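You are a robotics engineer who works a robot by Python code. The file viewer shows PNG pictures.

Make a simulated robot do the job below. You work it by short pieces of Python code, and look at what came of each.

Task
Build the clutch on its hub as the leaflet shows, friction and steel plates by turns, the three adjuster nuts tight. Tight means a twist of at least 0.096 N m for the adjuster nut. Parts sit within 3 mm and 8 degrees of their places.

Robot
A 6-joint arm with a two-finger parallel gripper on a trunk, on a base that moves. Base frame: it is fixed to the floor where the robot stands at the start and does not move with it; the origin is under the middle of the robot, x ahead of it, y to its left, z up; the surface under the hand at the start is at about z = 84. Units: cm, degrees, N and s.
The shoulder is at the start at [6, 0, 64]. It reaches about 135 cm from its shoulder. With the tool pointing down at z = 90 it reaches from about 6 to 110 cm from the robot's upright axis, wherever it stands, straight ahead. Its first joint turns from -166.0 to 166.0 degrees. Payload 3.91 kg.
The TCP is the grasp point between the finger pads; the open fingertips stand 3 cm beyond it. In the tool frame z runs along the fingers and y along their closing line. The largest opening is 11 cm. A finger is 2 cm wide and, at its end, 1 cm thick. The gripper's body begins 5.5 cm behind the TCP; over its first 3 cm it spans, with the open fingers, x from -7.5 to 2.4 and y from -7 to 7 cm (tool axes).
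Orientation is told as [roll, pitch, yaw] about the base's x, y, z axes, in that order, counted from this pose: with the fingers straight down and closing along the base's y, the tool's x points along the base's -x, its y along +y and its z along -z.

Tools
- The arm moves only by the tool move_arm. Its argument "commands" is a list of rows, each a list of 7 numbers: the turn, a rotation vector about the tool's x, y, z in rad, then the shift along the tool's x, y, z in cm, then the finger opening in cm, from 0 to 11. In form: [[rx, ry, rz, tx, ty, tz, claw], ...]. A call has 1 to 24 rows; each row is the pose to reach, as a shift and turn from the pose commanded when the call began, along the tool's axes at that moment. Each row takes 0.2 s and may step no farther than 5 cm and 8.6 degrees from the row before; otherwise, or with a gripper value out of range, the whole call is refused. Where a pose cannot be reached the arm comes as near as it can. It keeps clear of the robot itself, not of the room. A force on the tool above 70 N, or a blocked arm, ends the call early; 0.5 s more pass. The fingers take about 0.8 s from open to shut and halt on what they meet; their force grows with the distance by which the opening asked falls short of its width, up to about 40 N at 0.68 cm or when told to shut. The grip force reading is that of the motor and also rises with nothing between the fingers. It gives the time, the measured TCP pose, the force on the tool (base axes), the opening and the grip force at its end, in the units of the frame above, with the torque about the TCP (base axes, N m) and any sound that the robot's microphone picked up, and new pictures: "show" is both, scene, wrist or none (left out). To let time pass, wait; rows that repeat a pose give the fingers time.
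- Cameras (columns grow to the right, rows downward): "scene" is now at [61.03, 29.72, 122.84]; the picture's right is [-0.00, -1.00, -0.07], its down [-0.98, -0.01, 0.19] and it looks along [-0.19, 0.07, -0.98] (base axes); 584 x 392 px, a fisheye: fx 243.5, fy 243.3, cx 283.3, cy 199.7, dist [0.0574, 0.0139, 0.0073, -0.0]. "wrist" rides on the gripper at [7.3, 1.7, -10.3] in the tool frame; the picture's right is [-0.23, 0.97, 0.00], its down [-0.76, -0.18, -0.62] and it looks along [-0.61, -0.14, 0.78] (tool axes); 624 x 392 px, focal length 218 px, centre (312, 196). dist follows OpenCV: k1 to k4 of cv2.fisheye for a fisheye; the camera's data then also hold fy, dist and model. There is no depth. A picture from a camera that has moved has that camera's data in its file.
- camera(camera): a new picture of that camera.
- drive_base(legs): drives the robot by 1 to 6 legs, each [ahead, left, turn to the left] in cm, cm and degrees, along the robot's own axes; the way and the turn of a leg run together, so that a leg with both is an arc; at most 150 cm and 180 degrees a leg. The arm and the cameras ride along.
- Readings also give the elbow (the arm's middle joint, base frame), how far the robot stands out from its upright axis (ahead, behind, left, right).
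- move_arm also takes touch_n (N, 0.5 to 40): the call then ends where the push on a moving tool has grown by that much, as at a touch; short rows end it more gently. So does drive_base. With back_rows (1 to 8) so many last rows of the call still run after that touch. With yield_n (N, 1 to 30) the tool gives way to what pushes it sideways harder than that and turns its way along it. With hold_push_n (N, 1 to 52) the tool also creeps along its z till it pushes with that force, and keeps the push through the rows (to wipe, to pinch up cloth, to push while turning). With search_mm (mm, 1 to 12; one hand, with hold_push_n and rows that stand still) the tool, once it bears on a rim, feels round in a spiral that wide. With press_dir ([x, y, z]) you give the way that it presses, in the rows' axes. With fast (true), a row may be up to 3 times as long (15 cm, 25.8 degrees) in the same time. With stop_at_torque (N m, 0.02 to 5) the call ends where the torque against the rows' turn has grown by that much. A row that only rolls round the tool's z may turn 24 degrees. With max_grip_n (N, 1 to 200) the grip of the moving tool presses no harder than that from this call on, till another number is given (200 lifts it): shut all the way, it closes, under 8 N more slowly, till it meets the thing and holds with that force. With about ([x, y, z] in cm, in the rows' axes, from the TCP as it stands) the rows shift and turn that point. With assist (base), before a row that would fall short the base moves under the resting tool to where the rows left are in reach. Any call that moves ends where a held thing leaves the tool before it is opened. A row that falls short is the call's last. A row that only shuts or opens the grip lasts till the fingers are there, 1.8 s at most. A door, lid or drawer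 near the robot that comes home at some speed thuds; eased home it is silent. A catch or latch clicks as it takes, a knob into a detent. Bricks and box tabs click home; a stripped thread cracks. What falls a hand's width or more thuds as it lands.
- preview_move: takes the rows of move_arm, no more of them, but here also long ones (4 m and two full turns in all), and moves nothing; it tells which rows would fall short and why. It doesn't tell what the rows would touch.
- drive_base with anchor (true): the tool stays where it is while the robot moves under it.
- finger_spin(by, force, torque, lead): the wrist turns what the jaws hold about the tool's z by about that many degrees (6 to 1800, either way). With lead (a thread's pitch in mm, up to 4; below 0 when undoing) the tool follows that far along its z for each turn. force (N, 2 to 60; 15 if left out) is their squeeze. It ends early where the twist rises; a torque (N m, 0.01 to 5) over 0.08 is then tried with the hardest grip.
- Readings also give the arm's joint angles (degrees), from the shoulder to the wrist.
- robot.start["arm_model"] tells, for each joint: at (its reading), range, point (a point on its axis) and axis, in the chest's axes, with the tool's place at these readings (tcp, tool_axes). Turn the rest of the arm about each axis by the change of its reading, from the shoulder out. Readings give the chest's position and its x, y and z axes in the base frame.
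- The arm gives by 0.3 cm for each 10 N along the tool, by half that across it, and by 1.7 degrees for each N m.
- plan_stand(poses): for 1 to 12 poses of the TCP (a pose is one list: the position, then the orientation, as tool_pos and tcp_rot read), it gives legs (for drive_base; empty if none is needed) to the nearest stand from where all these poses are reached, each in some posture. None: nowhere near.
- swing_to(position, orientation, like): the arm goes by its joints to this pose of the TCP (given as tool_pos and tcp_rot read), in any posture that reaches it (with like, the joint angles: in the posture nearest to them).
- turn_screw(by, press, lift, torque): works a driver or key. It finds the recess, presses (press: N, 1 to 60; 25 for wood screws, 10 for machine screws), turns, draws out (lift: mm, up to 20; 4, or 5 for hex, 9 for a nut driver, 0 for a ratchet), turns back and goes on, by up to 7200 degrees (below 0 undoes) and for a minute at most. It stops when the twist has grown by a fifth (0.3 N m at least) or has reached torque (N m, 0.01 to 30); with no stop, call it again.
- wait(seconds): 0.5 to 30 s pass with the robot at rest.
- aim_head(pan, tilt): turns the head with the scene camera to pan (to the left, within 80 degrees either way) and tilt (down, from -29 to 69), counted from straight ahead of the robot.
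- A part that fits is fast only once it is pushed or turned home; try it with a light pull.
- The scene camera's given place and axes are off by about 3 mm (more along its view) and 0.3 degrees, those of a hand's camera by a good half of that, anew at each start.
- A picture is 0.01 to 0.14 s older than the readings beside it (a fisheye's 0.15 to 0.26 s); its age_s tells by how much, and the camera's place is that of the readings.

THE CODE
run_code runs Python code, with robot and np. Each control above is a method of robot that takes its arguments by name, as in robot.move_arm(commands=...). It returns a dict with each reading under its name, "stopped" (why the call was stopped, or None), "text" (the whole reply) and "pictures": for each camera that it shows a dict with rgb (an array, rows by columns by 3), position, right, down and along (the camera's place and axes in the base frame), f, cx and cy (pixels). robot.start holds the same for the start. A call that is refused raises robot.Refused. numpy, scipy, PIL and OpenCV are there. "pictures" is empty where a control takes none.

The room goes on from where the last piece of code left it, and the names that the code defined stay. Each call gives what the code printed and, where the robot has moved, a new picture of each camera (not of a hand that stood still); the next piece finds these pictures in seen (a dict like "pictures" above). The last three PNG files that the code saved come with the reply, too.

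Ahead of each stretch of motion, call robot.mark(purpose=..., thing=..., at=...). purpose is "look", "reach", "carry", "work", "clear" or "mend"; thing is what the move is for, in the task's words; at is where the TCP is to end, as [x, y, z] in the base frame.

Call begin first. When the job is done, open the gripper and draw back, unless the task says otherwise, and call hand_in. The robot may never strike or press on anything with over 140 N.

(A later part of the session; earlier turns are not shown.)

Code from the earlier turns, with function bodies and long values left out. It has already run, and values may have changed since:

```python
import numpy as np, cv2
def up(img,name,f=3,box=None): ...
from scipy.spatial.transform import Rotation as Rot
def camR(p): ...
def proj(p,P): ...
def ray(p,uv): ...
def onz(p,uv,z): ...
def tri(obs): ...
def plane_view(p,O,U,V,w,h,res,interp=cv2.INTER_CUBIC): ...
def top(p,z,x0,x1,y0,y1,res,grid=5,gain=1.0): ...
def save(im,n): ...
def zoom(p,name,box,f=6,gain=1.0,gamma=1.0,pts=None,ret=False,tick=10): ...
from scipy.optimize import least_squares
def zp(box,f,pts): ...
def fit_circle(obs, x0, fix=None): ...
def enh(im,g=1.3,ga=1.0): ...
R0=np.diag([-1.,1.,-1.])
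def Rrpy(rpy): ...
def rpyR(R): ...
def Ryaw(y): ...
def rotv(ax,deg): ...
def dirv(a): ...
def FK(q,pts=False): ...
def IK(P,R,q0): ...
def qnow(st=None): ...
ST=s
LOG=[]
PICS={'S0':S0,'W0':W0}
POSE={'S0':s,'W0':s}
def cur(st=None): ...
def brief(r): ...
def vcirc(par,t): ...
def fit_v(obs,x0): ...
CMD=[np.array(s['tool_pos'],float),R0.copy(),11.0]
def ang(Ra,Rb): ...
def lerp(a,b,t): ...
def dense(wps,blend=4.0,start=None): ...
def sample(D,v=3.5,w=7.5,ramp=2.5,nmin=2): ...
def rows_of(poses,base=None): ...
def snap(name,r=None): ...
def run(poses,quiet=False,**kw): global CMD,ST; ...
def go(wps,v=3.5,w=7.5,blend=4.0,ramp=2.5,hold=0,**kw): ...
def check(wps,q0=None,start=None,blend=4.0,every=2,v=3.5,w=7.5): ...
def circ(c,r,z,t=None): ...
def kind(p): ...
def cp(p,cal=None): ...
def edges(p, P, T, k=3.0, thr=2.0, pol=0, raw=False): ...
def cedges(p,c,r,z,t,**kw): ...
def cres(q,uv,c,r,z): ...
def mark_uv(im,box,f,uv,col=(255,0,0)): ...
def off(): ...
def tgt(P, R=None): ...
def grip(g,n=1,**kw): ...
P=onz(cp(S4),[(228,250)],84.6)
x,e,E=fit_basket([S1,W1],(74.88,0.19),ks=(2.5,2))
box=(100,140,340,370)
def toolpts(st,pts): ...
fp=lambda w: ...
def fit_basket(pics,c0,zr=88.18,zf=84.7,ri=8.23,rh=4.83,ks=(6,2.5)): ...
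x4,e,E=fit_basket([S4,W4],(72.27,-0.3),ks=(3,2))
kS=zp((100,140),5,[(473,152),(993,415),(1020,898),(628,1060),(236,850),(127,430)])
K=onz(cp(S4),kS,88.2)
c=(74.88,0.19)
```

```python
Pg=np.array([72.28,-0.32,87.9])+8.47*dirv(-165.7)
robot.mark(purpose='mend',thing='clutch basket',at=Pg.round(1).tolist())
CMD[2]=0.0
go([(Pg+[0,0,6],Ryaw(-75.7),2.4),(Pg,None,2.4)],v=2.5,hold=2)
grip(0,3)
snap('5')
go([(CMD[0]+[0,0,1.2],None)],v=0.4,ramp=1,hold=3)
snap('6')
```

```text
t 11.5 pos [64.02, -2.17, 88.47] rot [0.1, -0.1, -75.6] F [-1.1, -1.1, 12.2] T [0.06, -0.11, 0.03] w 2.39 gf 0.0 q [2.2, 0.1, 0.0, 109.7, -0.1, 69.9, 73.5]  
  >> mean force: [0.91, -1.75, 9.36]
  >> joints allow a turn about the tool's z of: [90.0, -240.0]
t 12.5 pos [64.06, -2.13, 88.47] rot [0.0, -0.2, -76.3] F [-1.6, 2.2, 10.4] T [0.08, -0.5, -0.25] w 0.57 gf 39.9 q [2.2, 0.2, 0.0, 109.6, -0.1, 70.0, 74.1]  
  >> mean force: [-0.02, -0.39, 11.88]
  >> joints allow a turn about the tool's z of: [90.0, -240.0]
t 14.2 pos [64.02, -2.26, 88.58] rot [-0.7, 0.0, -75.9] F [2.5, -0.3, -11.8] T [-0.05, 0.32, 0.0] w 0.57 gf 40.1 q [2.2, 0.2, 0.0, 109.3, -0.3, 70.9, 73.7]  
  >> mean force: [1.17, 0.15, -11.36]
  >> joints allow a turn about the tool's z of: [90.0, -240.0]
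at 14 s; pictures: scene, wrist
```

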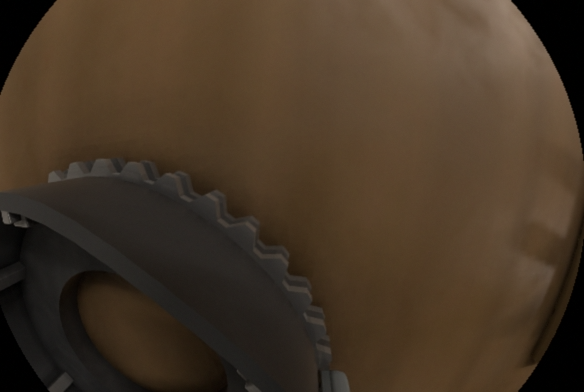

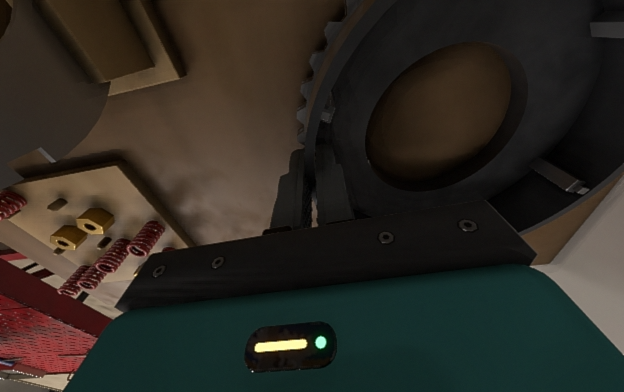

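```python
go([(CMD[0]+[0,0,1.2],None)],v=0.4,ramp=1,hold=4)
snap('7')
F=-np.array(ST['mean force'])[2]; T=np.array(ST['wrist_torque'])@dirv(104.3)
for L in (0.172,0.18):
    N=(0.0847*F-T)/(L-0.0847); print(L,N,F+N)
```

```text
t 16.7 pos [64.03, -2.33, 90.16] rot [-0.4, 0.0, -75.8] F [-0.9, -0.1, -17.3] T [-0.33, 1.35, -0.01] w 0.89 gf 39.6 q [2.3, -0.4, 0.0, 108.1, -0.2, 72.5, 73.6]  
  >> mean force: [-0.06, 0.04, -17.87]
  >> joints allow a turn about the tool's z of: [90.0, -240.0]
0.172 1.4193366369097482 19.28933663690975
0.18 1.300189804850168 19.170189804850168
at 17 s; pictures: scene, wrist
```

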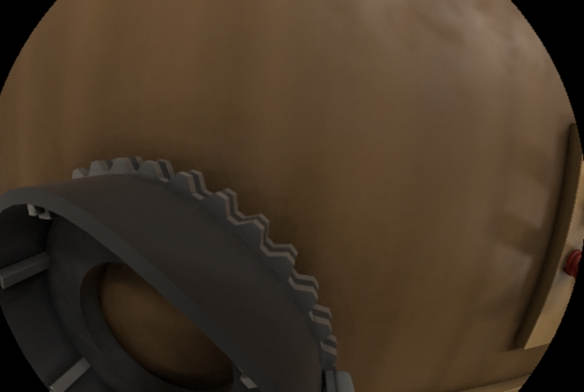

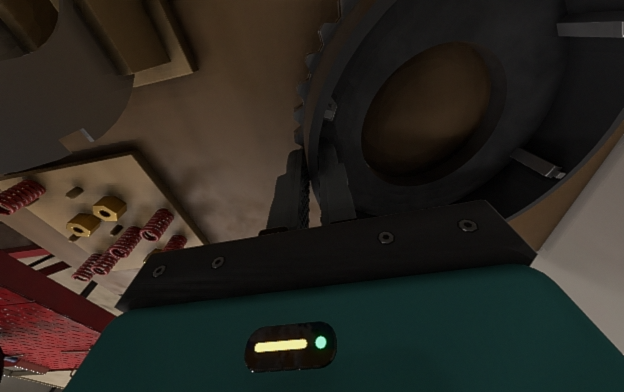

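```python
def fpts(w,x): return [(xx,sg*(w/2+y),z) for xx in x for sg in (1,-1) for y in (0,1) for z in (3,2,1)]
ims=[]
for n in ('S0','S1','S4'):
    st=POSE[n]; ims.append(zoom(cp(PICS[n]),'',(120,340,500,392),4,1.8,0.8,pts=[(toolpts(st,fpts(st['grip_width'],(-1,))),(0,255,0)),(toolpts(st,fpts(st['grip_width'],(1,))),(255,0,0))],ret=True))
save(np.vstack(ims),'a.png')
ims=[]
for n in ('W0','W1','W4'):
    st=POSE[n]; ims.append(zoom(cp(PICS[n]),'',(195,115,455,200),6,2,0.8,pts=[(toolpts(st,fpts(st['grip_width'],(-1,))),(255,0,0)),(toolpts(st,fpts(st['grip_width'],(1,))),(0,255,0))],ret=True))
save(np.vstack(ims),'b.png')
for n in PICS:
    P,R=cur(POSE[n]); p=PICS[n]; print(n,(R.T@(p['position']-P)).round(2),(R.T@p['along']).round(4),(R.T@p['right']).round(4))
```

```text
S0 [-9.24  0.74 -3.64] [0.1917 0.0699 0.979 ] [ 3.000e-04 -9.974e-01  7.120e-02]
W0 [  7.21   1.89 -10.18] [-0.6072 -0.1426  0.7817] [-0.2273  0.9738  0.0011]
S1 [-9.25  0.67 -3.77] [0.1937 0.0702 0.9785] [-0.0015 -0.9974  0.0719]
W1 [  7.33   1.71 -10.37] [-0.6066 -0.1415  0.7824] [-2.266e-01  9.740e-01  5.000e-04]
S2 [-9.24  0.59 -3.73] [0.1924 0.0713 0.9787] [ 5.000e-04 -9.973e-01  7.260e-02]
W2 [  7.27   1.5  -10.33] [-0.6077 -0.1402  0.7817] [-0.2278  0.9738 -0.0024]
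S3 [-9.24  0.6  -3.73] [0.1918 0.0705 0.9789] [-2.000e-04 -9.974e-01  7.180e-02]
W3 [  7.39   1.68 -10.39] [-0.6076 -0.143   0.7812] [-0.2273  0.9738  0.0016]
S4 [-9.18  0.73 -3.63] [0.1923 0.07   0.9789] [ 5.000e-04 -9.974e-01  7.130e-02]
W4 [  7.28   1.77 -10.24] [-0.6078 -0.1419  0.7813] [-2.267e-01  9.739e-01  5.000e-04]
S5 [-9.31  0.67 -3.58] [0.1946 0.0704 0.9783] [-4.000e-04 -9.974e-01  7.180e-02]
W5 [  7.2    1.74 -10.2 ] [-0.6039 -0.1406  0.7845] [-2.259e-01  9.741e-01  5.000e-04]
S6 [-9.3   0.71 -3.69] [0.1914 0.0709 0.9789] [-0.0019 -0.9973  0.0726]
W6 [  7.24   1.75 -10.23] [-0.6073 -0.1404  0.7821] [-2.257e-01  9.742e-01 -3.000e-04]
S7 [-9.24  0.65 -3.79] [0.1907 0.069  0.9792] [-2.000e-04 -9.975e-01  7.040e-02]
W7 [  7.29   1.82 -10.51] [-0.6075 -0.1429  0.7813] [-2.277e-01  9.737e-01  9.000e-04]
at 17 s; pictures: a.png, b.png
```

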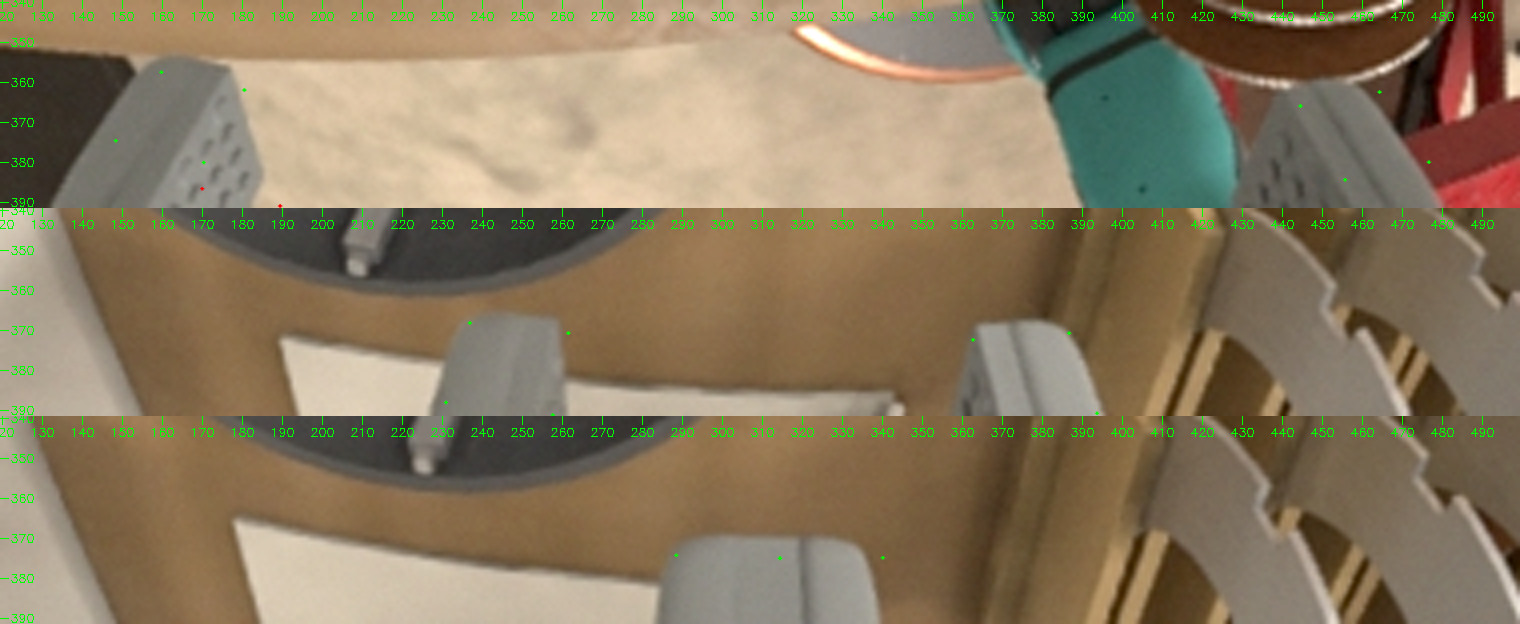

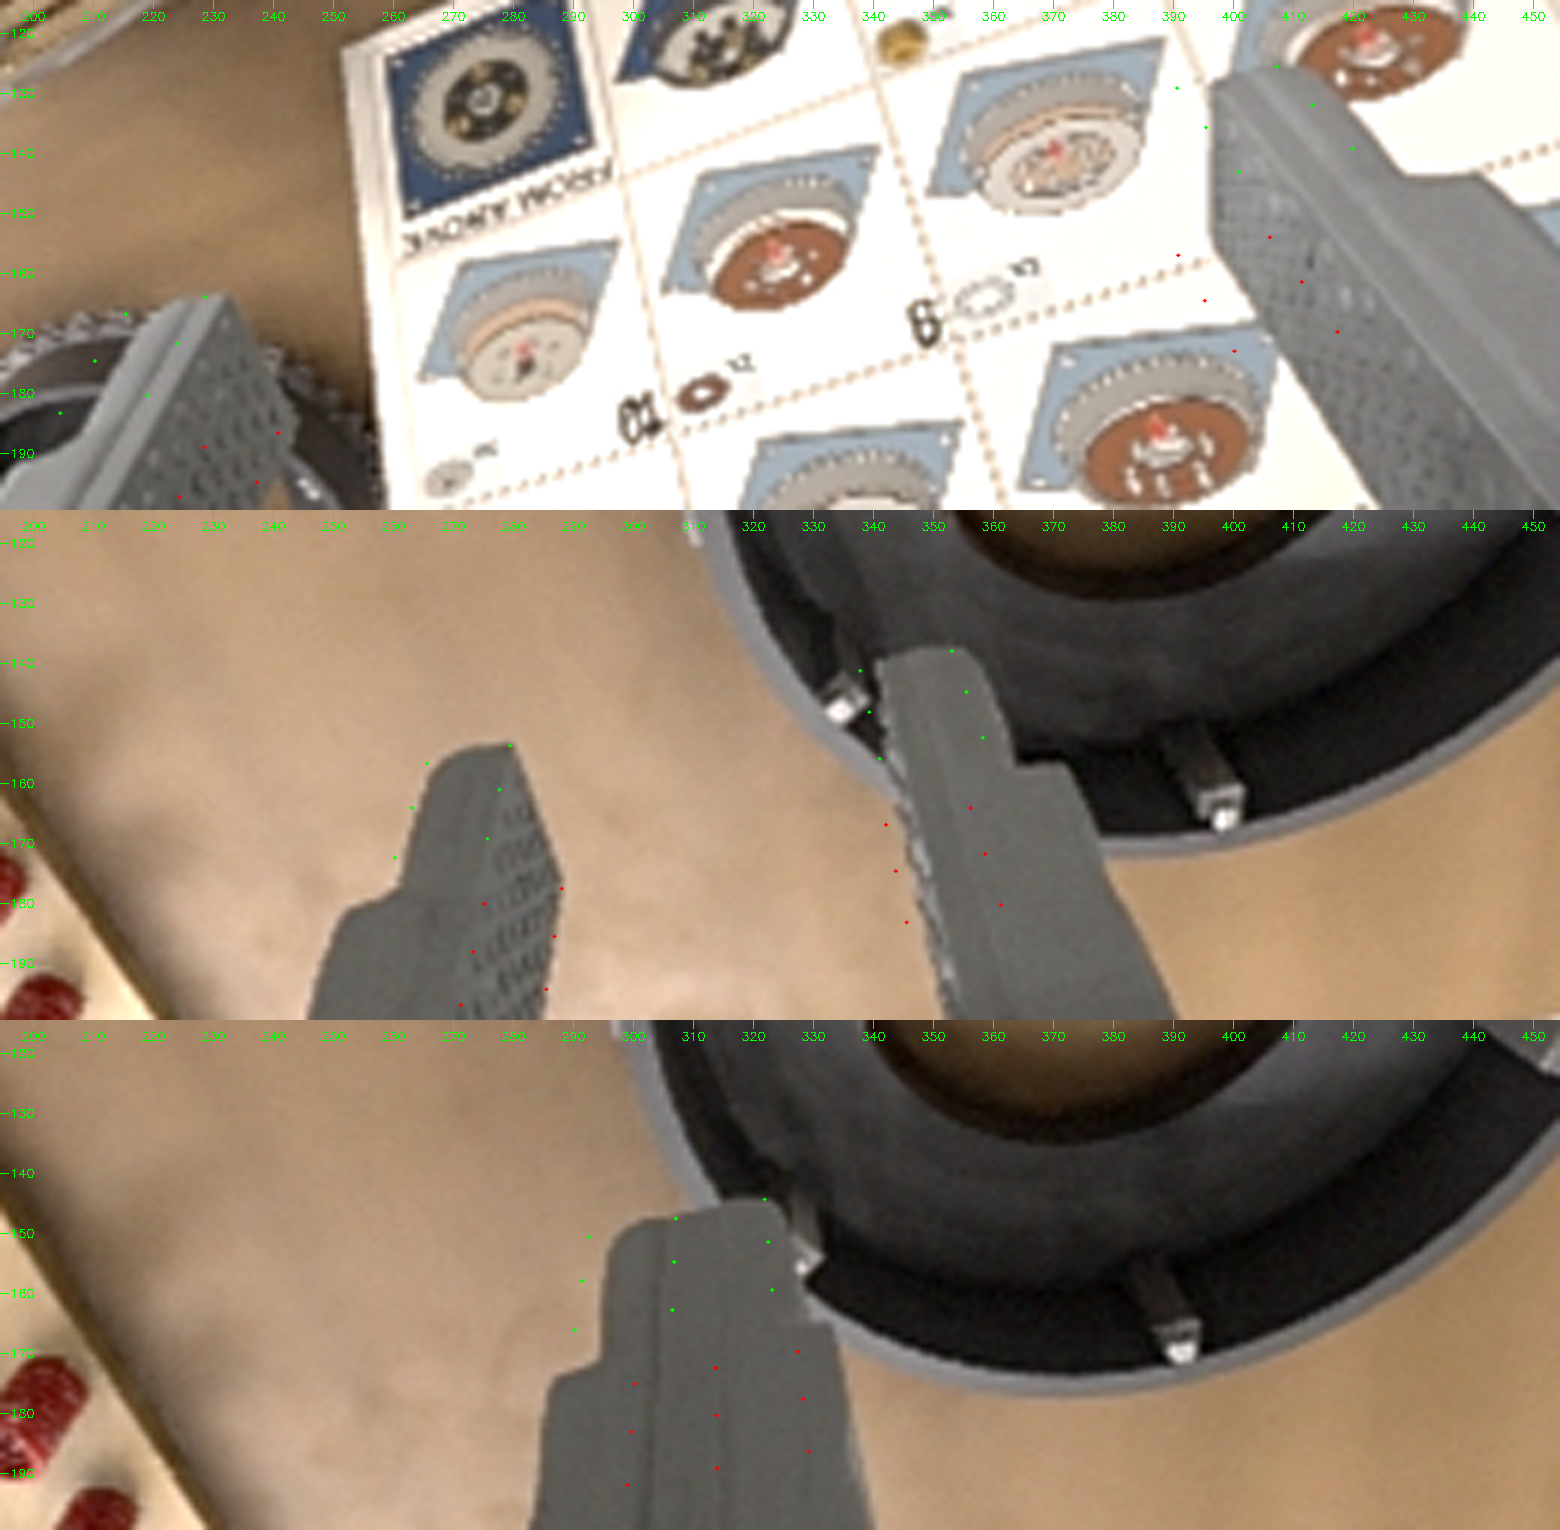

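```python
for i in range(3):
    for c in ('scene','wrist'):
        r=robot.camera(camera=c); p=r['pictures'][c]; print(c,p['position'],p['along'],p['age_s'],r.get('tool_pos'),r.get('tcp_rot'),r.get('time_s'),r.get('grip_width'),r.get('wrist_force'))
print(r['text']); print(S7['position'],W7['position'],seen['scene']['position'],seen['wrist']['position'])
for r in LOG:
    P,R=FK(qnow(r)); print(r['tool_pos'],(np.array(r['tool_pos'])-P).round(2),r['chest position'])
```

```text
scene [ 66.95 -11.12  93.95] [ 0.0135  0.2001 -0.9797] 0.172 None None None None None
wrist [ 64.08   5.2  100.66] [ 0.0052 -0.6253 -0.7803] 0.023 None None None None None
scene [ 66.95 -11.12  93.95] [ 0.0135  0.2001 -0.9797] 0.172 None None None None None
wrist [ 64.08   5.2  100.66] [ 0.0052 -0.6253 -0.7803] 0.023 None None None None None
scene [ 66.95 -11.12  93.95] [ 0.0135  0.2001 -0.9797] 0.172 None None None None None
wrist [ 64.08   5.2  100.66] [ 0.0052 -0.6253 -0.7803] 0.023 None None None None None
taken
[ 66.95 -11.12  93.95] [ 64.08   5.2  100.66] [ 66.95 -11.12  93.95] [ 64.08   5.2  100.66]
[66.44, -1.6, 99.95] [ 0.21 -0.05 -0.39] [6.1, 0.08, 64.02]
[66.66, -1.26, 88.34] [ 0.2   0.05 -0.34] [6.09, 0.08, 64.02]
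[66.63, -1.28, 88.35] [ 0.24  0.03 -0.35] [6.09, 0.08, 64.02]
[64.89, -1.53, 100.12] [ 0.18 -0.06 -0.24] [6.1, 0.08, 64.02]
[64.02, -2.17, 88.47] [ 0.07  0.06 -0.19] [6.06, 0.06, 64.03]
[64.06, -2.13, 88.47] [ 0.04  0.1  -0.18] [6.06, 0.08, 64.03]
[64.02, -2.26, 88.58] [ 0.14  0.03 -0.35] [6.25, -0.1, 63.93]
[64.03, -2.33, 90.16] [ 0.3   0.03 -0.49] [6.26, -0.1, 63.93]
at 17 s; pictures: none, as the robot has not moved
```

```python
robot.mark(purpose='mend',thing='clutch basket',at=[72.3,-0.3,87.5])
go([(np.r_[CMD[0][:2],88.65],None)],v=0.7,ramp=1)
c=np.array([72.28,-0.32,0])
p=[(CMD[0],CMD[1],2.2)]+sample(dense([(CMD[0]+[0,0,6.0],None,2.4),(c+[0,0,94.5],Ryaw(-45.7),5.5),(c+[0,0,91],None,6.0)],blend=2.0,start=(CMD[0],CMD[1],2.2)),v=2.5,w=7.5)
run(p+[p[-1]]); snap('8')
x8,e,E=fit_basket([S8,W8],(72.27,-0.3),ks=(5,3,2)); print(x8,e)
```

```text
t 18.0 pos [64.06, -2.24, 88.52] rot [0.0, -0.1, -75.8] F [0.0, 0.1, -16.1] T [-0.29, 1.12, -0.01] w 0.55 gf 40.1 q [2.2, -0.1, 0.0, 109.5, -0.1, 70.3, 73.6]  
  >> joints allow a turn about the tool's z of: [90.0, -240.0]
t 21.9 pos [72.29, -0.16, 90.94] rot [-0.2, 0.2, -45.7] F [-0.2, -0.5, 0.0] T [0.0, 0.02, 0.02] w 5.97 gf 0.2 q [0.1, 7.3, 0.0, 98.5, 0.0, 74.2, 45.6]  
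  >> joints allow a turn about the tool's z of: [120.0, -210.0]
[72.225 -0.236 88.565  8.054 85.108  4.739] 0.31
at 22 s; pictures: scene, wrist
```

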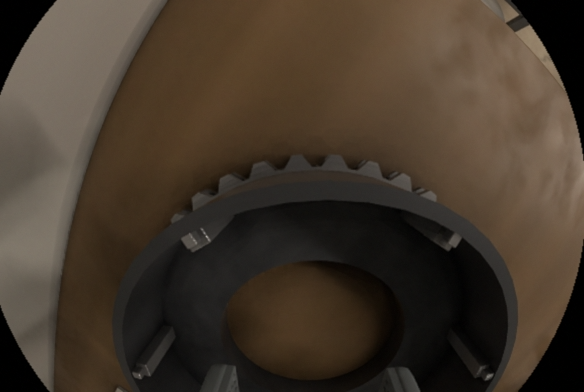

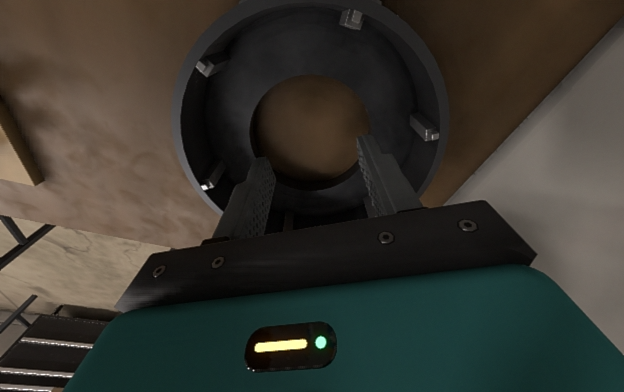

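```python
robot.mark(purpose='look',thing='clutch basket',at=[72.3,-0.3,91.0])
r=robot.aim_head(pan=0,tilt=35); ST=r; brief(r); snap('9')
P,R=cur(); print(R.T@(S9['position']-P),R.T@S9['along'],R.T@S9['right'],r['head pan, tilt'])
print(S8['position'],S9['position'],W8['position'],W9['position'])
```

```text
t 23.1 pos [72.2, -0.22, 91.03] rot [-0.2, 0.2, -45.7] F [0.5, 0.0, 0.1] T [0.0, 0.0, 0.03] w 5.97 gf 0.0 q [0.1, 7.1, 0.0, 98.7, 0.0, 74.2, 45.6]  
  >> cut short: leg 1
[-6.15040962  0.18901432 -3.89217614] [0.49637256 0.01489018 0.86799126] [-2.43407566e-04 -9.99866968e-01  1.72895268e-02] [1.0, 29.8]
[79.26 -6.29 94.64] [76.65 -4.49 94.9 ] [ 68.56   6.17 101.22] [ 68.33   6.38 101.27]
at 23 s; pictures: scene, wrist
```

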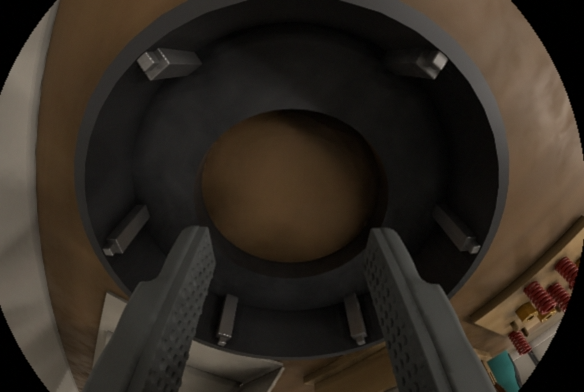

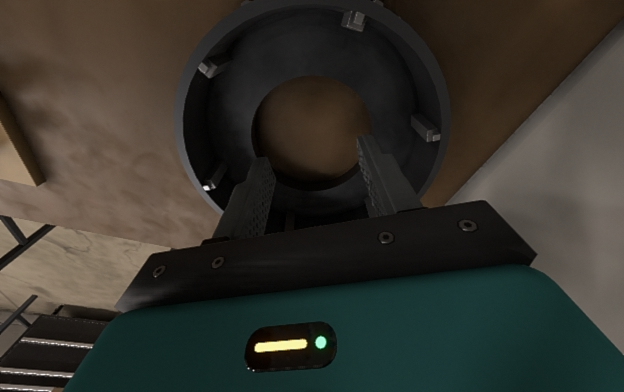

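```python
def orth(R): u,_,vt=np.linalg.svd(R); return u@vt
def Tof(P,R): T=np.eye(4); T[:3,:3]=R; T[:3,3]=P; return T
def Tcam(p): return Tof(p['position'],orth(camR(p)).T)
def Tmean(Ts,w=None):
    return Tof(np.average([T[:3,3] for T in Ts],0,w),Rot.from_matrix([T[:3,:3] for T in Ts]).mean(w).as_matrix())
def dT(x): return Tof(x[:3],Rot.from_rotvec(np.radians(x[3:6])).as_matrix())
inv=np.linalg.inv
def headkey(n): return 'S' if POSE['S'+n]['head pan, tilt'][1]<20 else 'H'
def stops(): return [n[1:] for n in PICS if n[0]=='W']
MNT={}; TOOL={}; DST={}
def refuse(update=True):
    ns=stops()
    if update:
        MNT['W']=Tmean([inv(Tof(*cur(POSE['W'+n])))@Tcam(PICS['W'+n]) for n in ns])
        for hk in 'SH':
            Ts=[]
            for n in ns:
                if headkey(n)==hk:
                    T=Tmean([Tof(*cur(POSE['W'+n])),Tcam(PICS['W'+n])@inv(MNT['W'])]); Ts.append(inv(T)@Tcam(PICS['S'+n]))
            MNT[hk]=Tmean(Ts)
    for n in ns:
        TOOL[n]=Tmean([Tof(*cur(POSE['W'+n])),Tcam(PICS['W'+n])@inv(MNT['W']),Tcam(PICS['S'+n])@inv(MNT[headkey(n)])])
CAL={'S':np.zeros(6),'H':np.zeros(6),'W':np.zeros(6)}
def cam(name,cal=None,dst=None,T=None):
    n=name[1:]; p=PICS[name]; k='W' if name[0]=='W' else headkey(n); cal=cal or CAL; dst=DST if dst is None else dst
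    if T is None: T=TOOL[n]@dT(dst[n]) if n in dst else TOOL[n]
    T=T@MNT[k]@dT(cal[k]); q=dict(p); q['position']=T[:3,3]; q['right'],q['down'],q['along']=T[:3,:3].T
    if k=='W': q['cx']=p['cx']-0.5; q['cy']=p['cy']-0.5
    return q
def cp(p,cal=None): return p
refuse(); print({k:v[:3,3].round(2) for k,v in MNT.items()})
for r in LOG[-3:]+[ST]: print(r['tool_pos'],r['tcp_rot'],r['stands out'])
pos={'0':0,'1':0,'2':0,'4':1,'8':2,'9':2}
B={'c':np.array([[74.88,0.19],[72.28,-0.32],[72.23,-0.24]]),'ri':8.21,'zr':88.32,'rh':4.83,'zf':84.83,'zt':83.65,'ro':8.72}
def visible_split(q,c):
    a=np.degrees(np.arctan2(q['position'][1]-c[1],q['position'][0]-c[0])); return a,np.hypot(q['position'][1]-c[1],q['position'][0]-c[0])
def collect(B,k):
    E=[]
    for n,i in pos.items():
        for cn in 'SW':
            if n=='0' and cn=='W': continue
            q=cam(cn+n); c=B['c'][i]; a,d=visible_split(q,c)
            E.append((cn+n,i,'ri','zr',cedges(q,c,B['ri'],B['zr'],np.arange(0,360,4),k=k,pol=-1,thr=2.5)))
            E.append((cn+n,i,'rh','zf',cedges(q,c,B['rh'],B['zf'],np.arange(0,360,5),k=k,thr=1.5)))
            E.append((cn+n,i,'rh','zt',cedges(q,c,B['rh'],B['zt'],a+180+np.arange(-60,61,5),k=k,pol=1,thr=2)))
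            E.append((cn+n,i,'ro','zr',cedges(q,c,B['ro'],B['zr'],a+180+np.arange(-100,101,4),k=k,thr=2.5)))
    return [e for e in E if len(e[4])>3]
names=['ri','zr','rh','zf','zt','ro']; sn=list(pos)
def unpack(x):
    b=dict(zip(names,x[6:12])); b['c']=x[:6].reshape(3,2); cal={'S':x[12:18],'W':x[18:24],'H':x[12:18]+x[24:30]}; dst={n:x[30+6*i:36+6*i] for i,n in enumerate(sn)}
    return b,cal,dst
x=np.r_[B['c'].ravel(),[B[n] for n in names],np.zeros(18+6*len(sn))]
sig=np.r_[[.2,.2,.3,.25,.25,.25],[.12,.12,.17,.15,.15,.15],[.06]*6,([.04]*3+[.05]*3)*len(sn)]
for k in (7,4,2.5,1.5):
    E=collect(B,k)
    def f(x):
        b,cal,dst=unpack(x); cams={n:cam(n,cal,dst) for n in set(e[0] for e in E)}
        r=np.concatenate([cres(cams[n],uv,b['c'][i],b[rk],b[zk]) for n,i,rk,zk,uv in E])
        r=np.sign(r)*np.sqrt(np.log1p((r/(0.25*k))**2))*0.25*k/0.6
        return np.r_[r,x[12:]/sig]
    r=least_squares(f,x,max_nfev=25); x=r.x; B,CAL,DST=unpack(x)
    print(k,{a:np.round(v,2).tolist() for a,v in B.items()},np.median(abs(r.fun[:-len(sig)])*0.6).round(2))
print({a:v.round(2) for a,v in CAL.items()}); print({a:v.round(2) for a,v in DST.items()})
for n in ('S2','S9','W9'):
    box=(0,0,584,392); im=zoom(PICS[n],'',box,3,2.2,0.7,ret=True)
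    for e in E:
        if e[0]==n: mark_uv(im,box,3,e[4])
    save(im,n+'.png')
```

```text
{'W': array([  7.28,   1.74, -10.29]), 'S': array([-9.24,  0.68, -3.7 ]), 'H': array([-6.24,  0.15, -3.93])}
[64.03, -2.33, 90.16] [-0.4, 0.0, -75.8] [70.6, 30.5, 30.5, 30.5]
[64.06, -2.24, 88.52] [0.0, -0.1, -75.8] [70.6, 30.5, 30.5, 30.5]
[72.29, -0.16, 90.94] [-0.2, 0.2, -45.7] [83.3, 30.5, 30.5, 30.5]
[72.2, -0.22, 91.03] [-0.2, 0.2, -45.7] [82.4, 30.5, 30.5, 30.5]
7 {'ri': 8.06, 'zr': 88.71, 'rh': 4.74, 'zf': 85.23, 'zt': 83.86, 'ro': 8.07, 'c': [[74.72, 0.17], [72.14, -0.3], [72.15, -0.13]]} 0.27
4 {'ri': 8.07, 'zr': 88.71, 'rh': 4.74, 'zf': 85.26, 'zt': 83.9, 'ro': 8.06, 'c': [[74.65, 0.19], [72.08, -0.28], [72.1, -0.17]]} 0.16
2.5 {'ri': 8.07, 'zr': 88.71, 'rh': 4.75, 'zf': 85.27, 'zt': 83.92, 'ro': 8.06, 'c': [[74.61, 0.21], [72.04, -0.26], [72.07, -0.18]]} 0.12
1.5 {'ri': 8.06, 'zr': 88.71, 'rh': 4.75, 'zf': 85.27, 'zt': 83.92, 'ro': 8.06, 'c': [[74.61, 0.2], [72.05, -0.26], [72.07, -0.18]]} 0.11
{'S': array([-0.04,  0.15, -0.13, -0.24,  0.33, -0.17]), 'W': array([-0.1 , -0.03, -0.02, -0.17, -0.18,  0.07]), 'H': array([-0.04,  0.13, -0.11, -0.21,  0.32, -0.17])}
{'0': array([ 0.  , -0.01, -0.01,  0.02, -0.01,  0.01]), '1': array([-0.  ,  0.  , -0.  ,  0.  , -0.02,  0.  ]), '2': array([ 0.02,  0.  , -0.  ,  0.02,  0.  , -0.  ]), '4': array([ 0.  ,  0.  , -0.01,  0.01,  0.02,  0.  ]), '8': array([ 0.04,  0.01, -0.  , -0.02,  0.  ,  0.  ]), '9': array([-0.04, -0.01,  0.03, -0.  , -0.01, -0.  ])}
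at 23 s; pictures: S2.png, S9.png, W9.png
```

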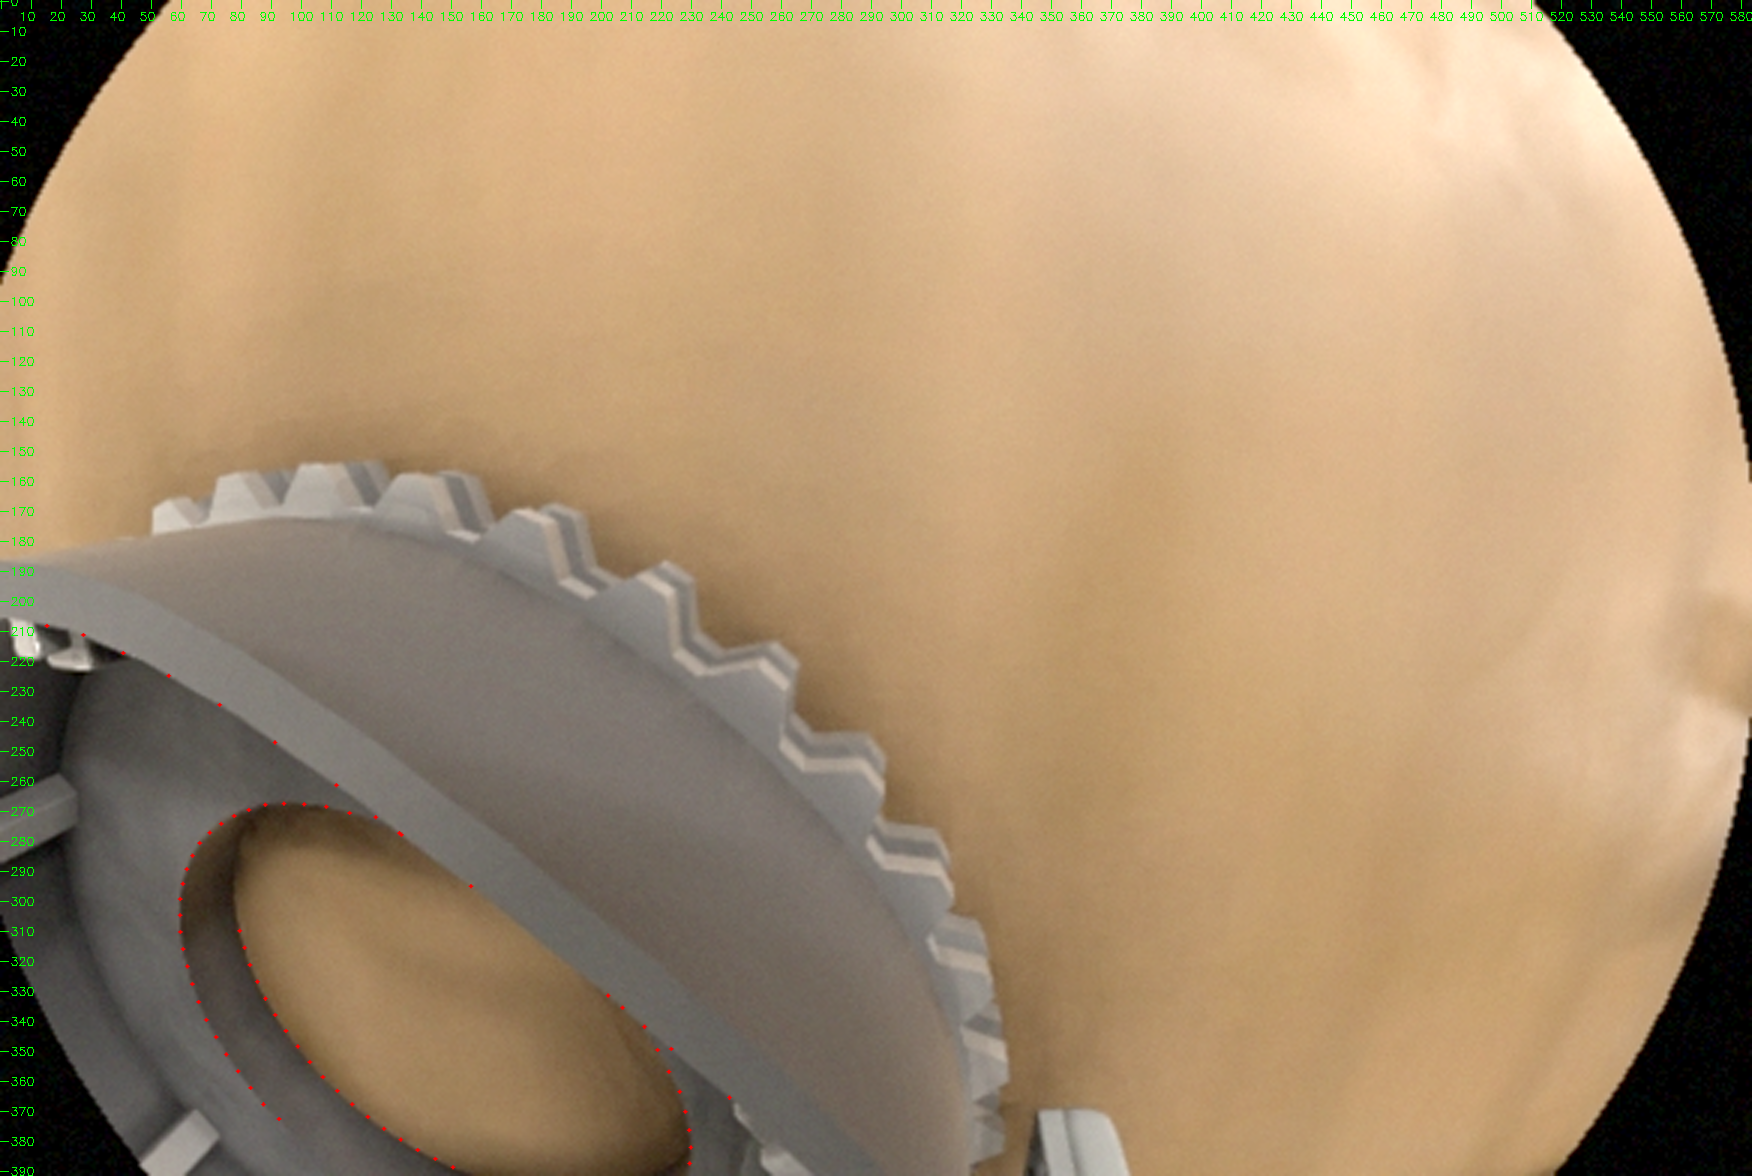

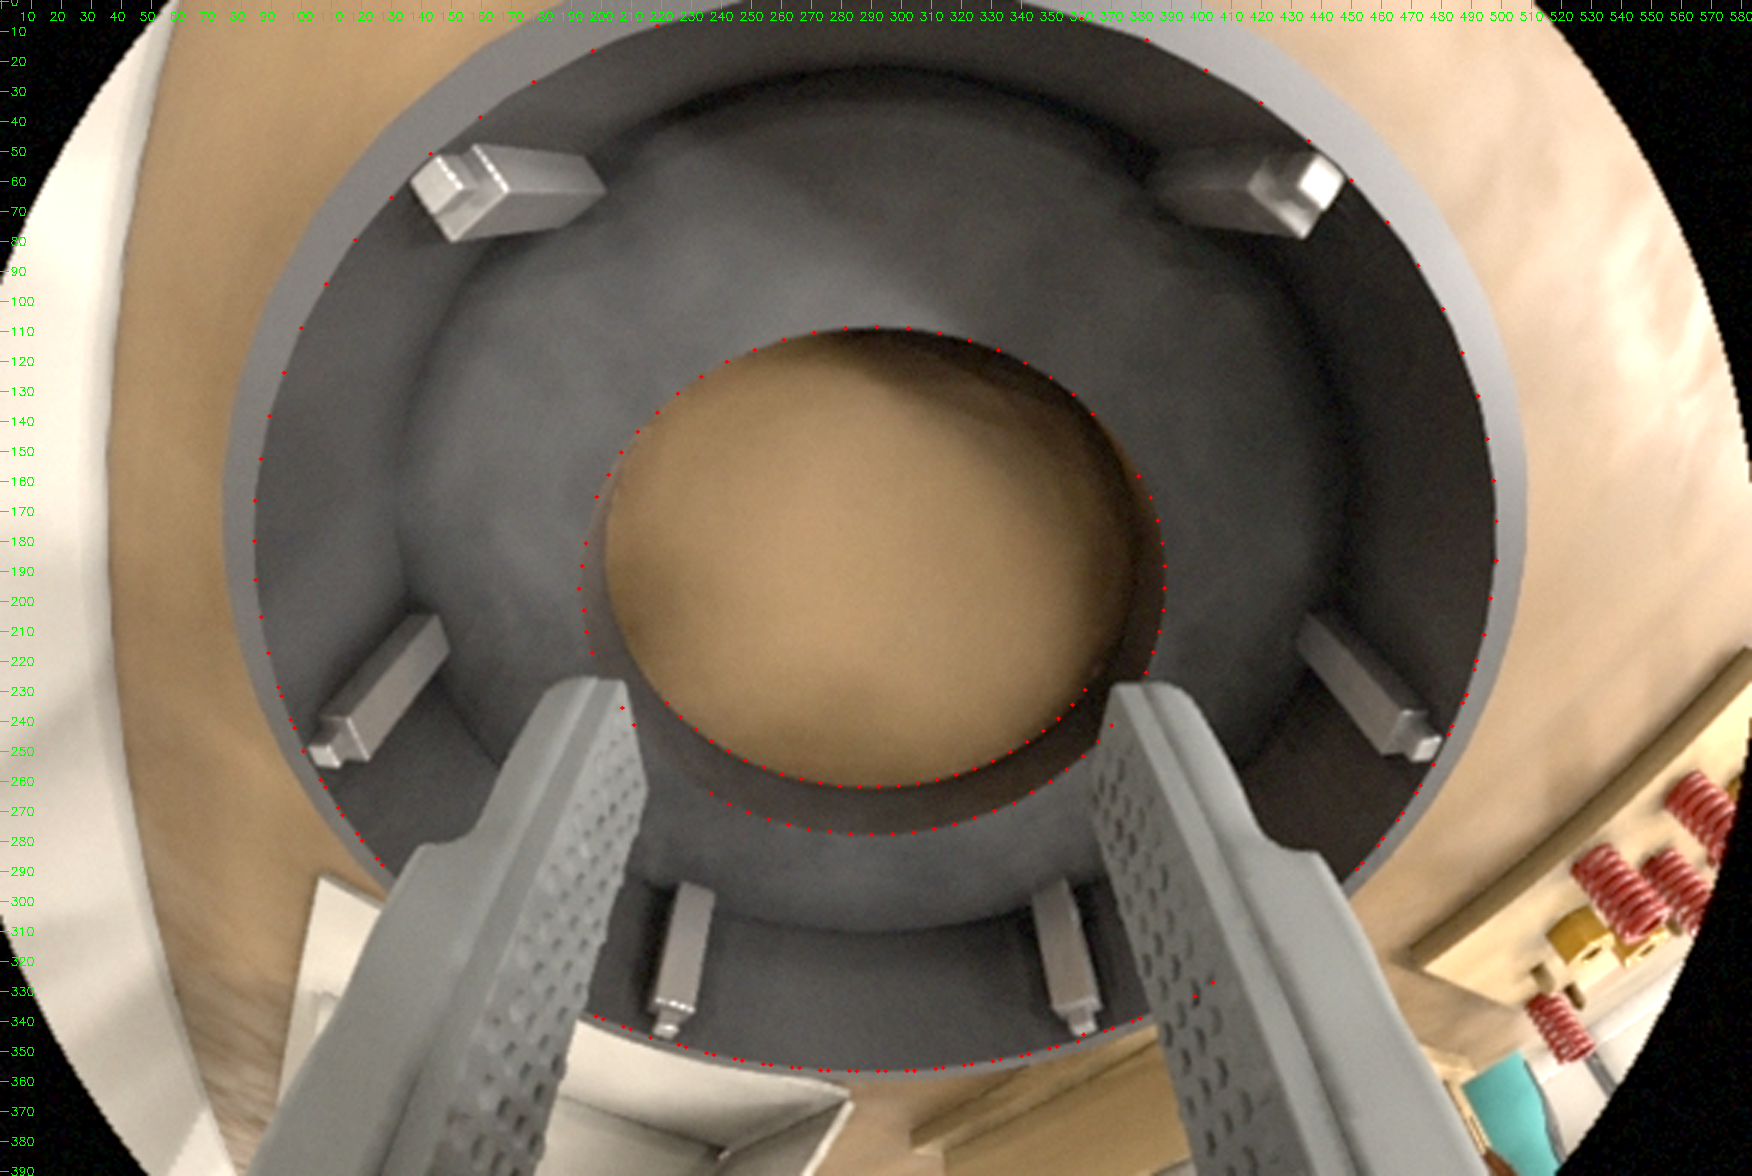

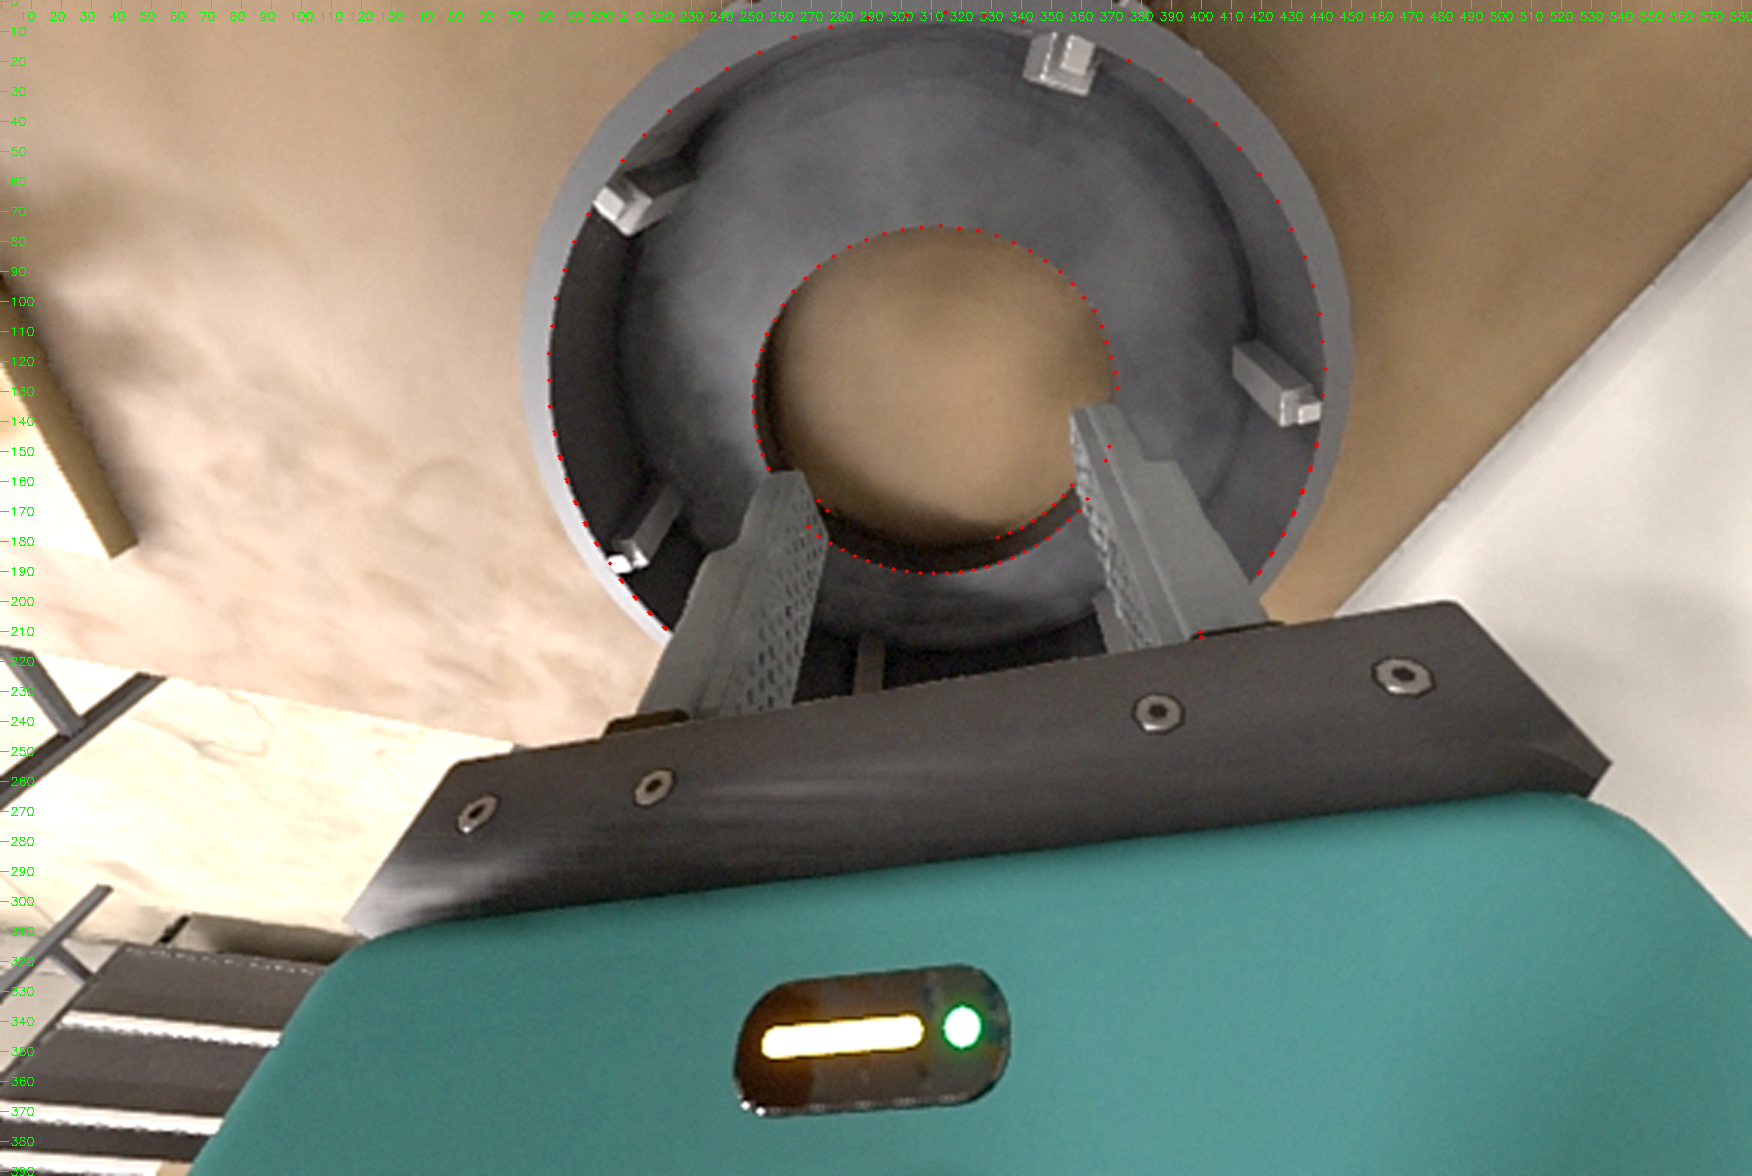

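```python
_snap0=snap
def snap(name,upd=False):
    _snap0(name); refuse(upd)
def tool(n=None):
    n=n or stops()[-1]; T=TOOL[n]@dT(DST[n]) if n in DST else TOOL[n]; return T[:3,3].copy(),T[:3,:3].copy()
def tgt(P,R=None,n=None):
    Pm,Rm=tool(n); return np.array(P,float)+CMD[0]-Pm,(None if R is None else R@Rm.T@CMD[1])
print(CMD[0],tool('9')[0],tool('8')[0])
robot.mark(purpose='reach',thing='clutch basket',at=[72.07,-0.18,87.3])
P,R=tgt([72.07,-0.18,87.33],Ryaw(-45.7))
go([(P,R,6.8)],v=1.5,ramp=1.5)
run([(CMD[0],CMD[1],g) for g in (7.3,7.8,8.6,9.0,9.0)]); snap('10')
```

```text
[72.28 -0.32 91.  ] [72.18567176 -0.16325702 90.96327074] [72.30683424 -0.15854204 90.94688359]
t 24.9 pos [72.1, -0.31, 87.18] rot [-0.2, -0.2, -45.7] F [-0.8, 0.3, 0.6] T [0.0, 0.03, 0.0] w 6.8 gf 0.1 q [0.2, 7.8, 0.0, 101.8, -0.3, 70.1, 45.6]  
  >> joints allow a turn about the tool's z of: [120.0, -210.0]
t 40.7 pos [72.05, -0.29, 87.15] rot [-0.1, -0.2, -45.5] F [-1.3, 3.3, -3.1] T [0.04, -0.09, -0.03] w 7.34 gf 0.0 q [0.2, 7.8, 0.0, 101.9, -0.2, 70.1, 45.5]  
  >> mean force: [0.54, 2.03, -2.02]
  >> joints allow a turn about the tool's z of: [120.0, -210.0]
at 41 s; pictures: scene, wrist
```

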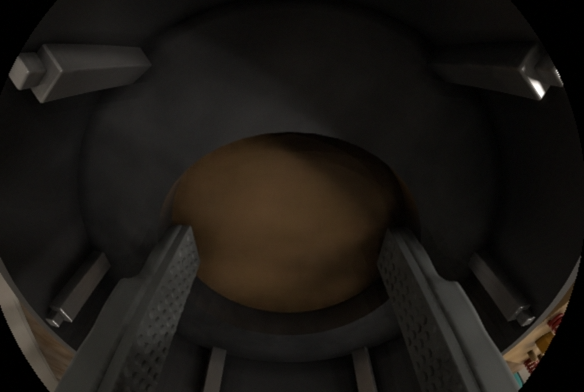

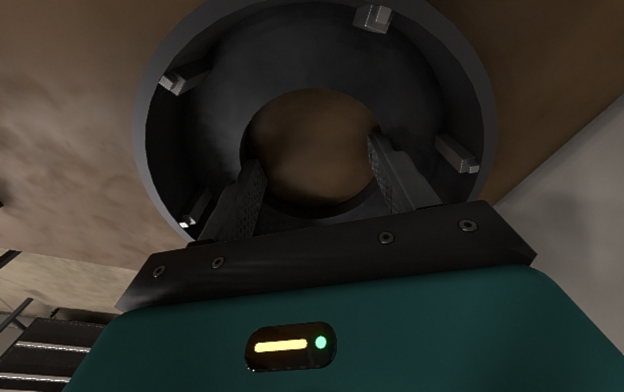

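```python
robot.mark(purpose='carry',thing='clutch basket',at=[39.9,34.1,89.8])
go([(CMD[0]+[0,0,2.0],None)],v=0.6,ramp=1.5,hold=4); snap('11')
```

```text
t 43.1 pos [72.14, -0.21, 88.76] rot [-0.2, -0.1, -45.5] F [-0.4, -0.8, -18.8] T [0.02, -0.06, 0.0] w 7.34 gf 0.1 q [0.2, 7.3, 0.0, 100.7, -0.3, 71.7, 45.5]  
  >> mean force: [0.04, 0.28, -18.59]
  >> joints allow a turn about the tool's z of: [120.0, -210.0]
at 43 s; pictures: scene, wrist
```

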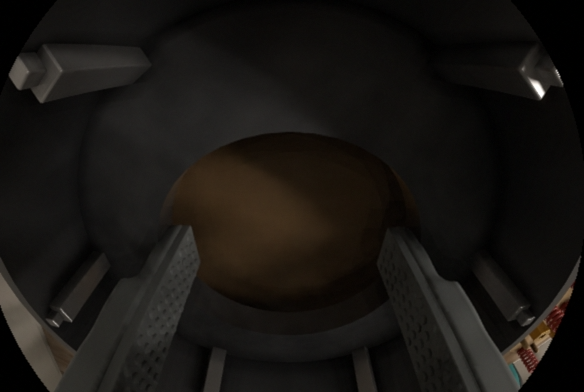

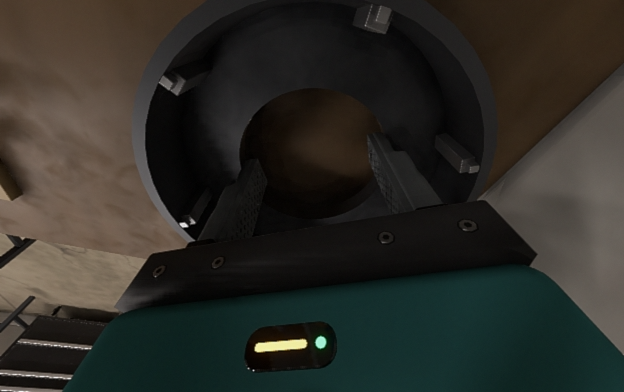

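```python
def camT(name,T):
    q=cam(name); M=inv(T)@Tof(q['position'],camR(q).T); q['position']=M[:3,3]; q['right'],q['down'],q['along']=M[:3,:3].T; return q
def toolT(n=None): return Tof(*tool(n))
def fit_rigid(names,T0,circles,ks=(4,2),free=(0,1,2,3,4)):
    # circles: (r,z,angles,pol) in the part's frame; returns the part's pose
    T=T0.copy()
    for k in ks:
        E=[(n,r,z,cedges(camT(n,T),(0,0),r,z,t(camT(n,T)) if callable(t) else t,k=k,pol=pol)) for n in names for r,z,t,pol in circles]
        E=[e for e in E if len(e[3])>2]
        def full(x): y=np.zeros(6); y[list(free)]=x; return y
        def f(x):
            Tx=T@dT(full(x)); cs={n:camT(n,Tx) for n in names}
            return np.concatenate([cres(cs[n],uv,(0,0),r,z) for n,r,z,uv in E])
        rr=least_squares(f,np.zeros(len(free)),loss='cauchy',f_scale=0.2*k); T=T@dT(full(rr.x))
    return T,np.median(abs(rr.fun)),E
BC=[(8.06,4.79,np.arange(0,360,4),-1),(4.75,1.35,np.arange(0,360,4),0)]
def inhand_basket(n):
    T0=toolT(n)@Tof([0,0,3.25],R0); T,e,E=fit_rigid(['S'+n,'W'+n],T0,BC); M=inv(toolT(n))@T
    print(n,'in tool',M[:3,3].round(3),'axis',np.degrees(M[:2,2]).round(2),'world',T[:3,3].round(2),np.degrees(T[:2,2]).round(2),round(e,2)); return M
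inhand_basket('10'); inhand_basket('11')
r=robot.wait(seconds=3); ST=r; brief(r); snap('12'); Mb=inhand_basket('12')
```

```text
10 in tool [0.082 0.041 3.323] axis [ 0.03 -0.09] world [72.06 -0.19 83.9 ] [-0.11  0.13] 0.19
11 in tool [0.081 0.04  3.323] axis [ 0.03 -0.08] world [72.07 -0.11 85.42] [0.   0.18] 0.2
t 48.5 pos [72.14, -0.21, 88.76] rot [-0.2, -0.1, -45.5] F [0.1, -0.1, -18.5] T [0.02, -0.03, -0.01] w 7.34 gf 0.0 q [0.2, 7.3, 0.0, 100.7, -0.3, 71.7, 45.5]  
  >> mean force: [-0.03, 0.11, -18.58]
12 in tool [0.081 0.04  3.325] axis [ 0.04 -0.09] world [72.07 -0.11 85.42] [-0.01  0.18] 0.19
at 49 s; pictures: scene, wrist
```

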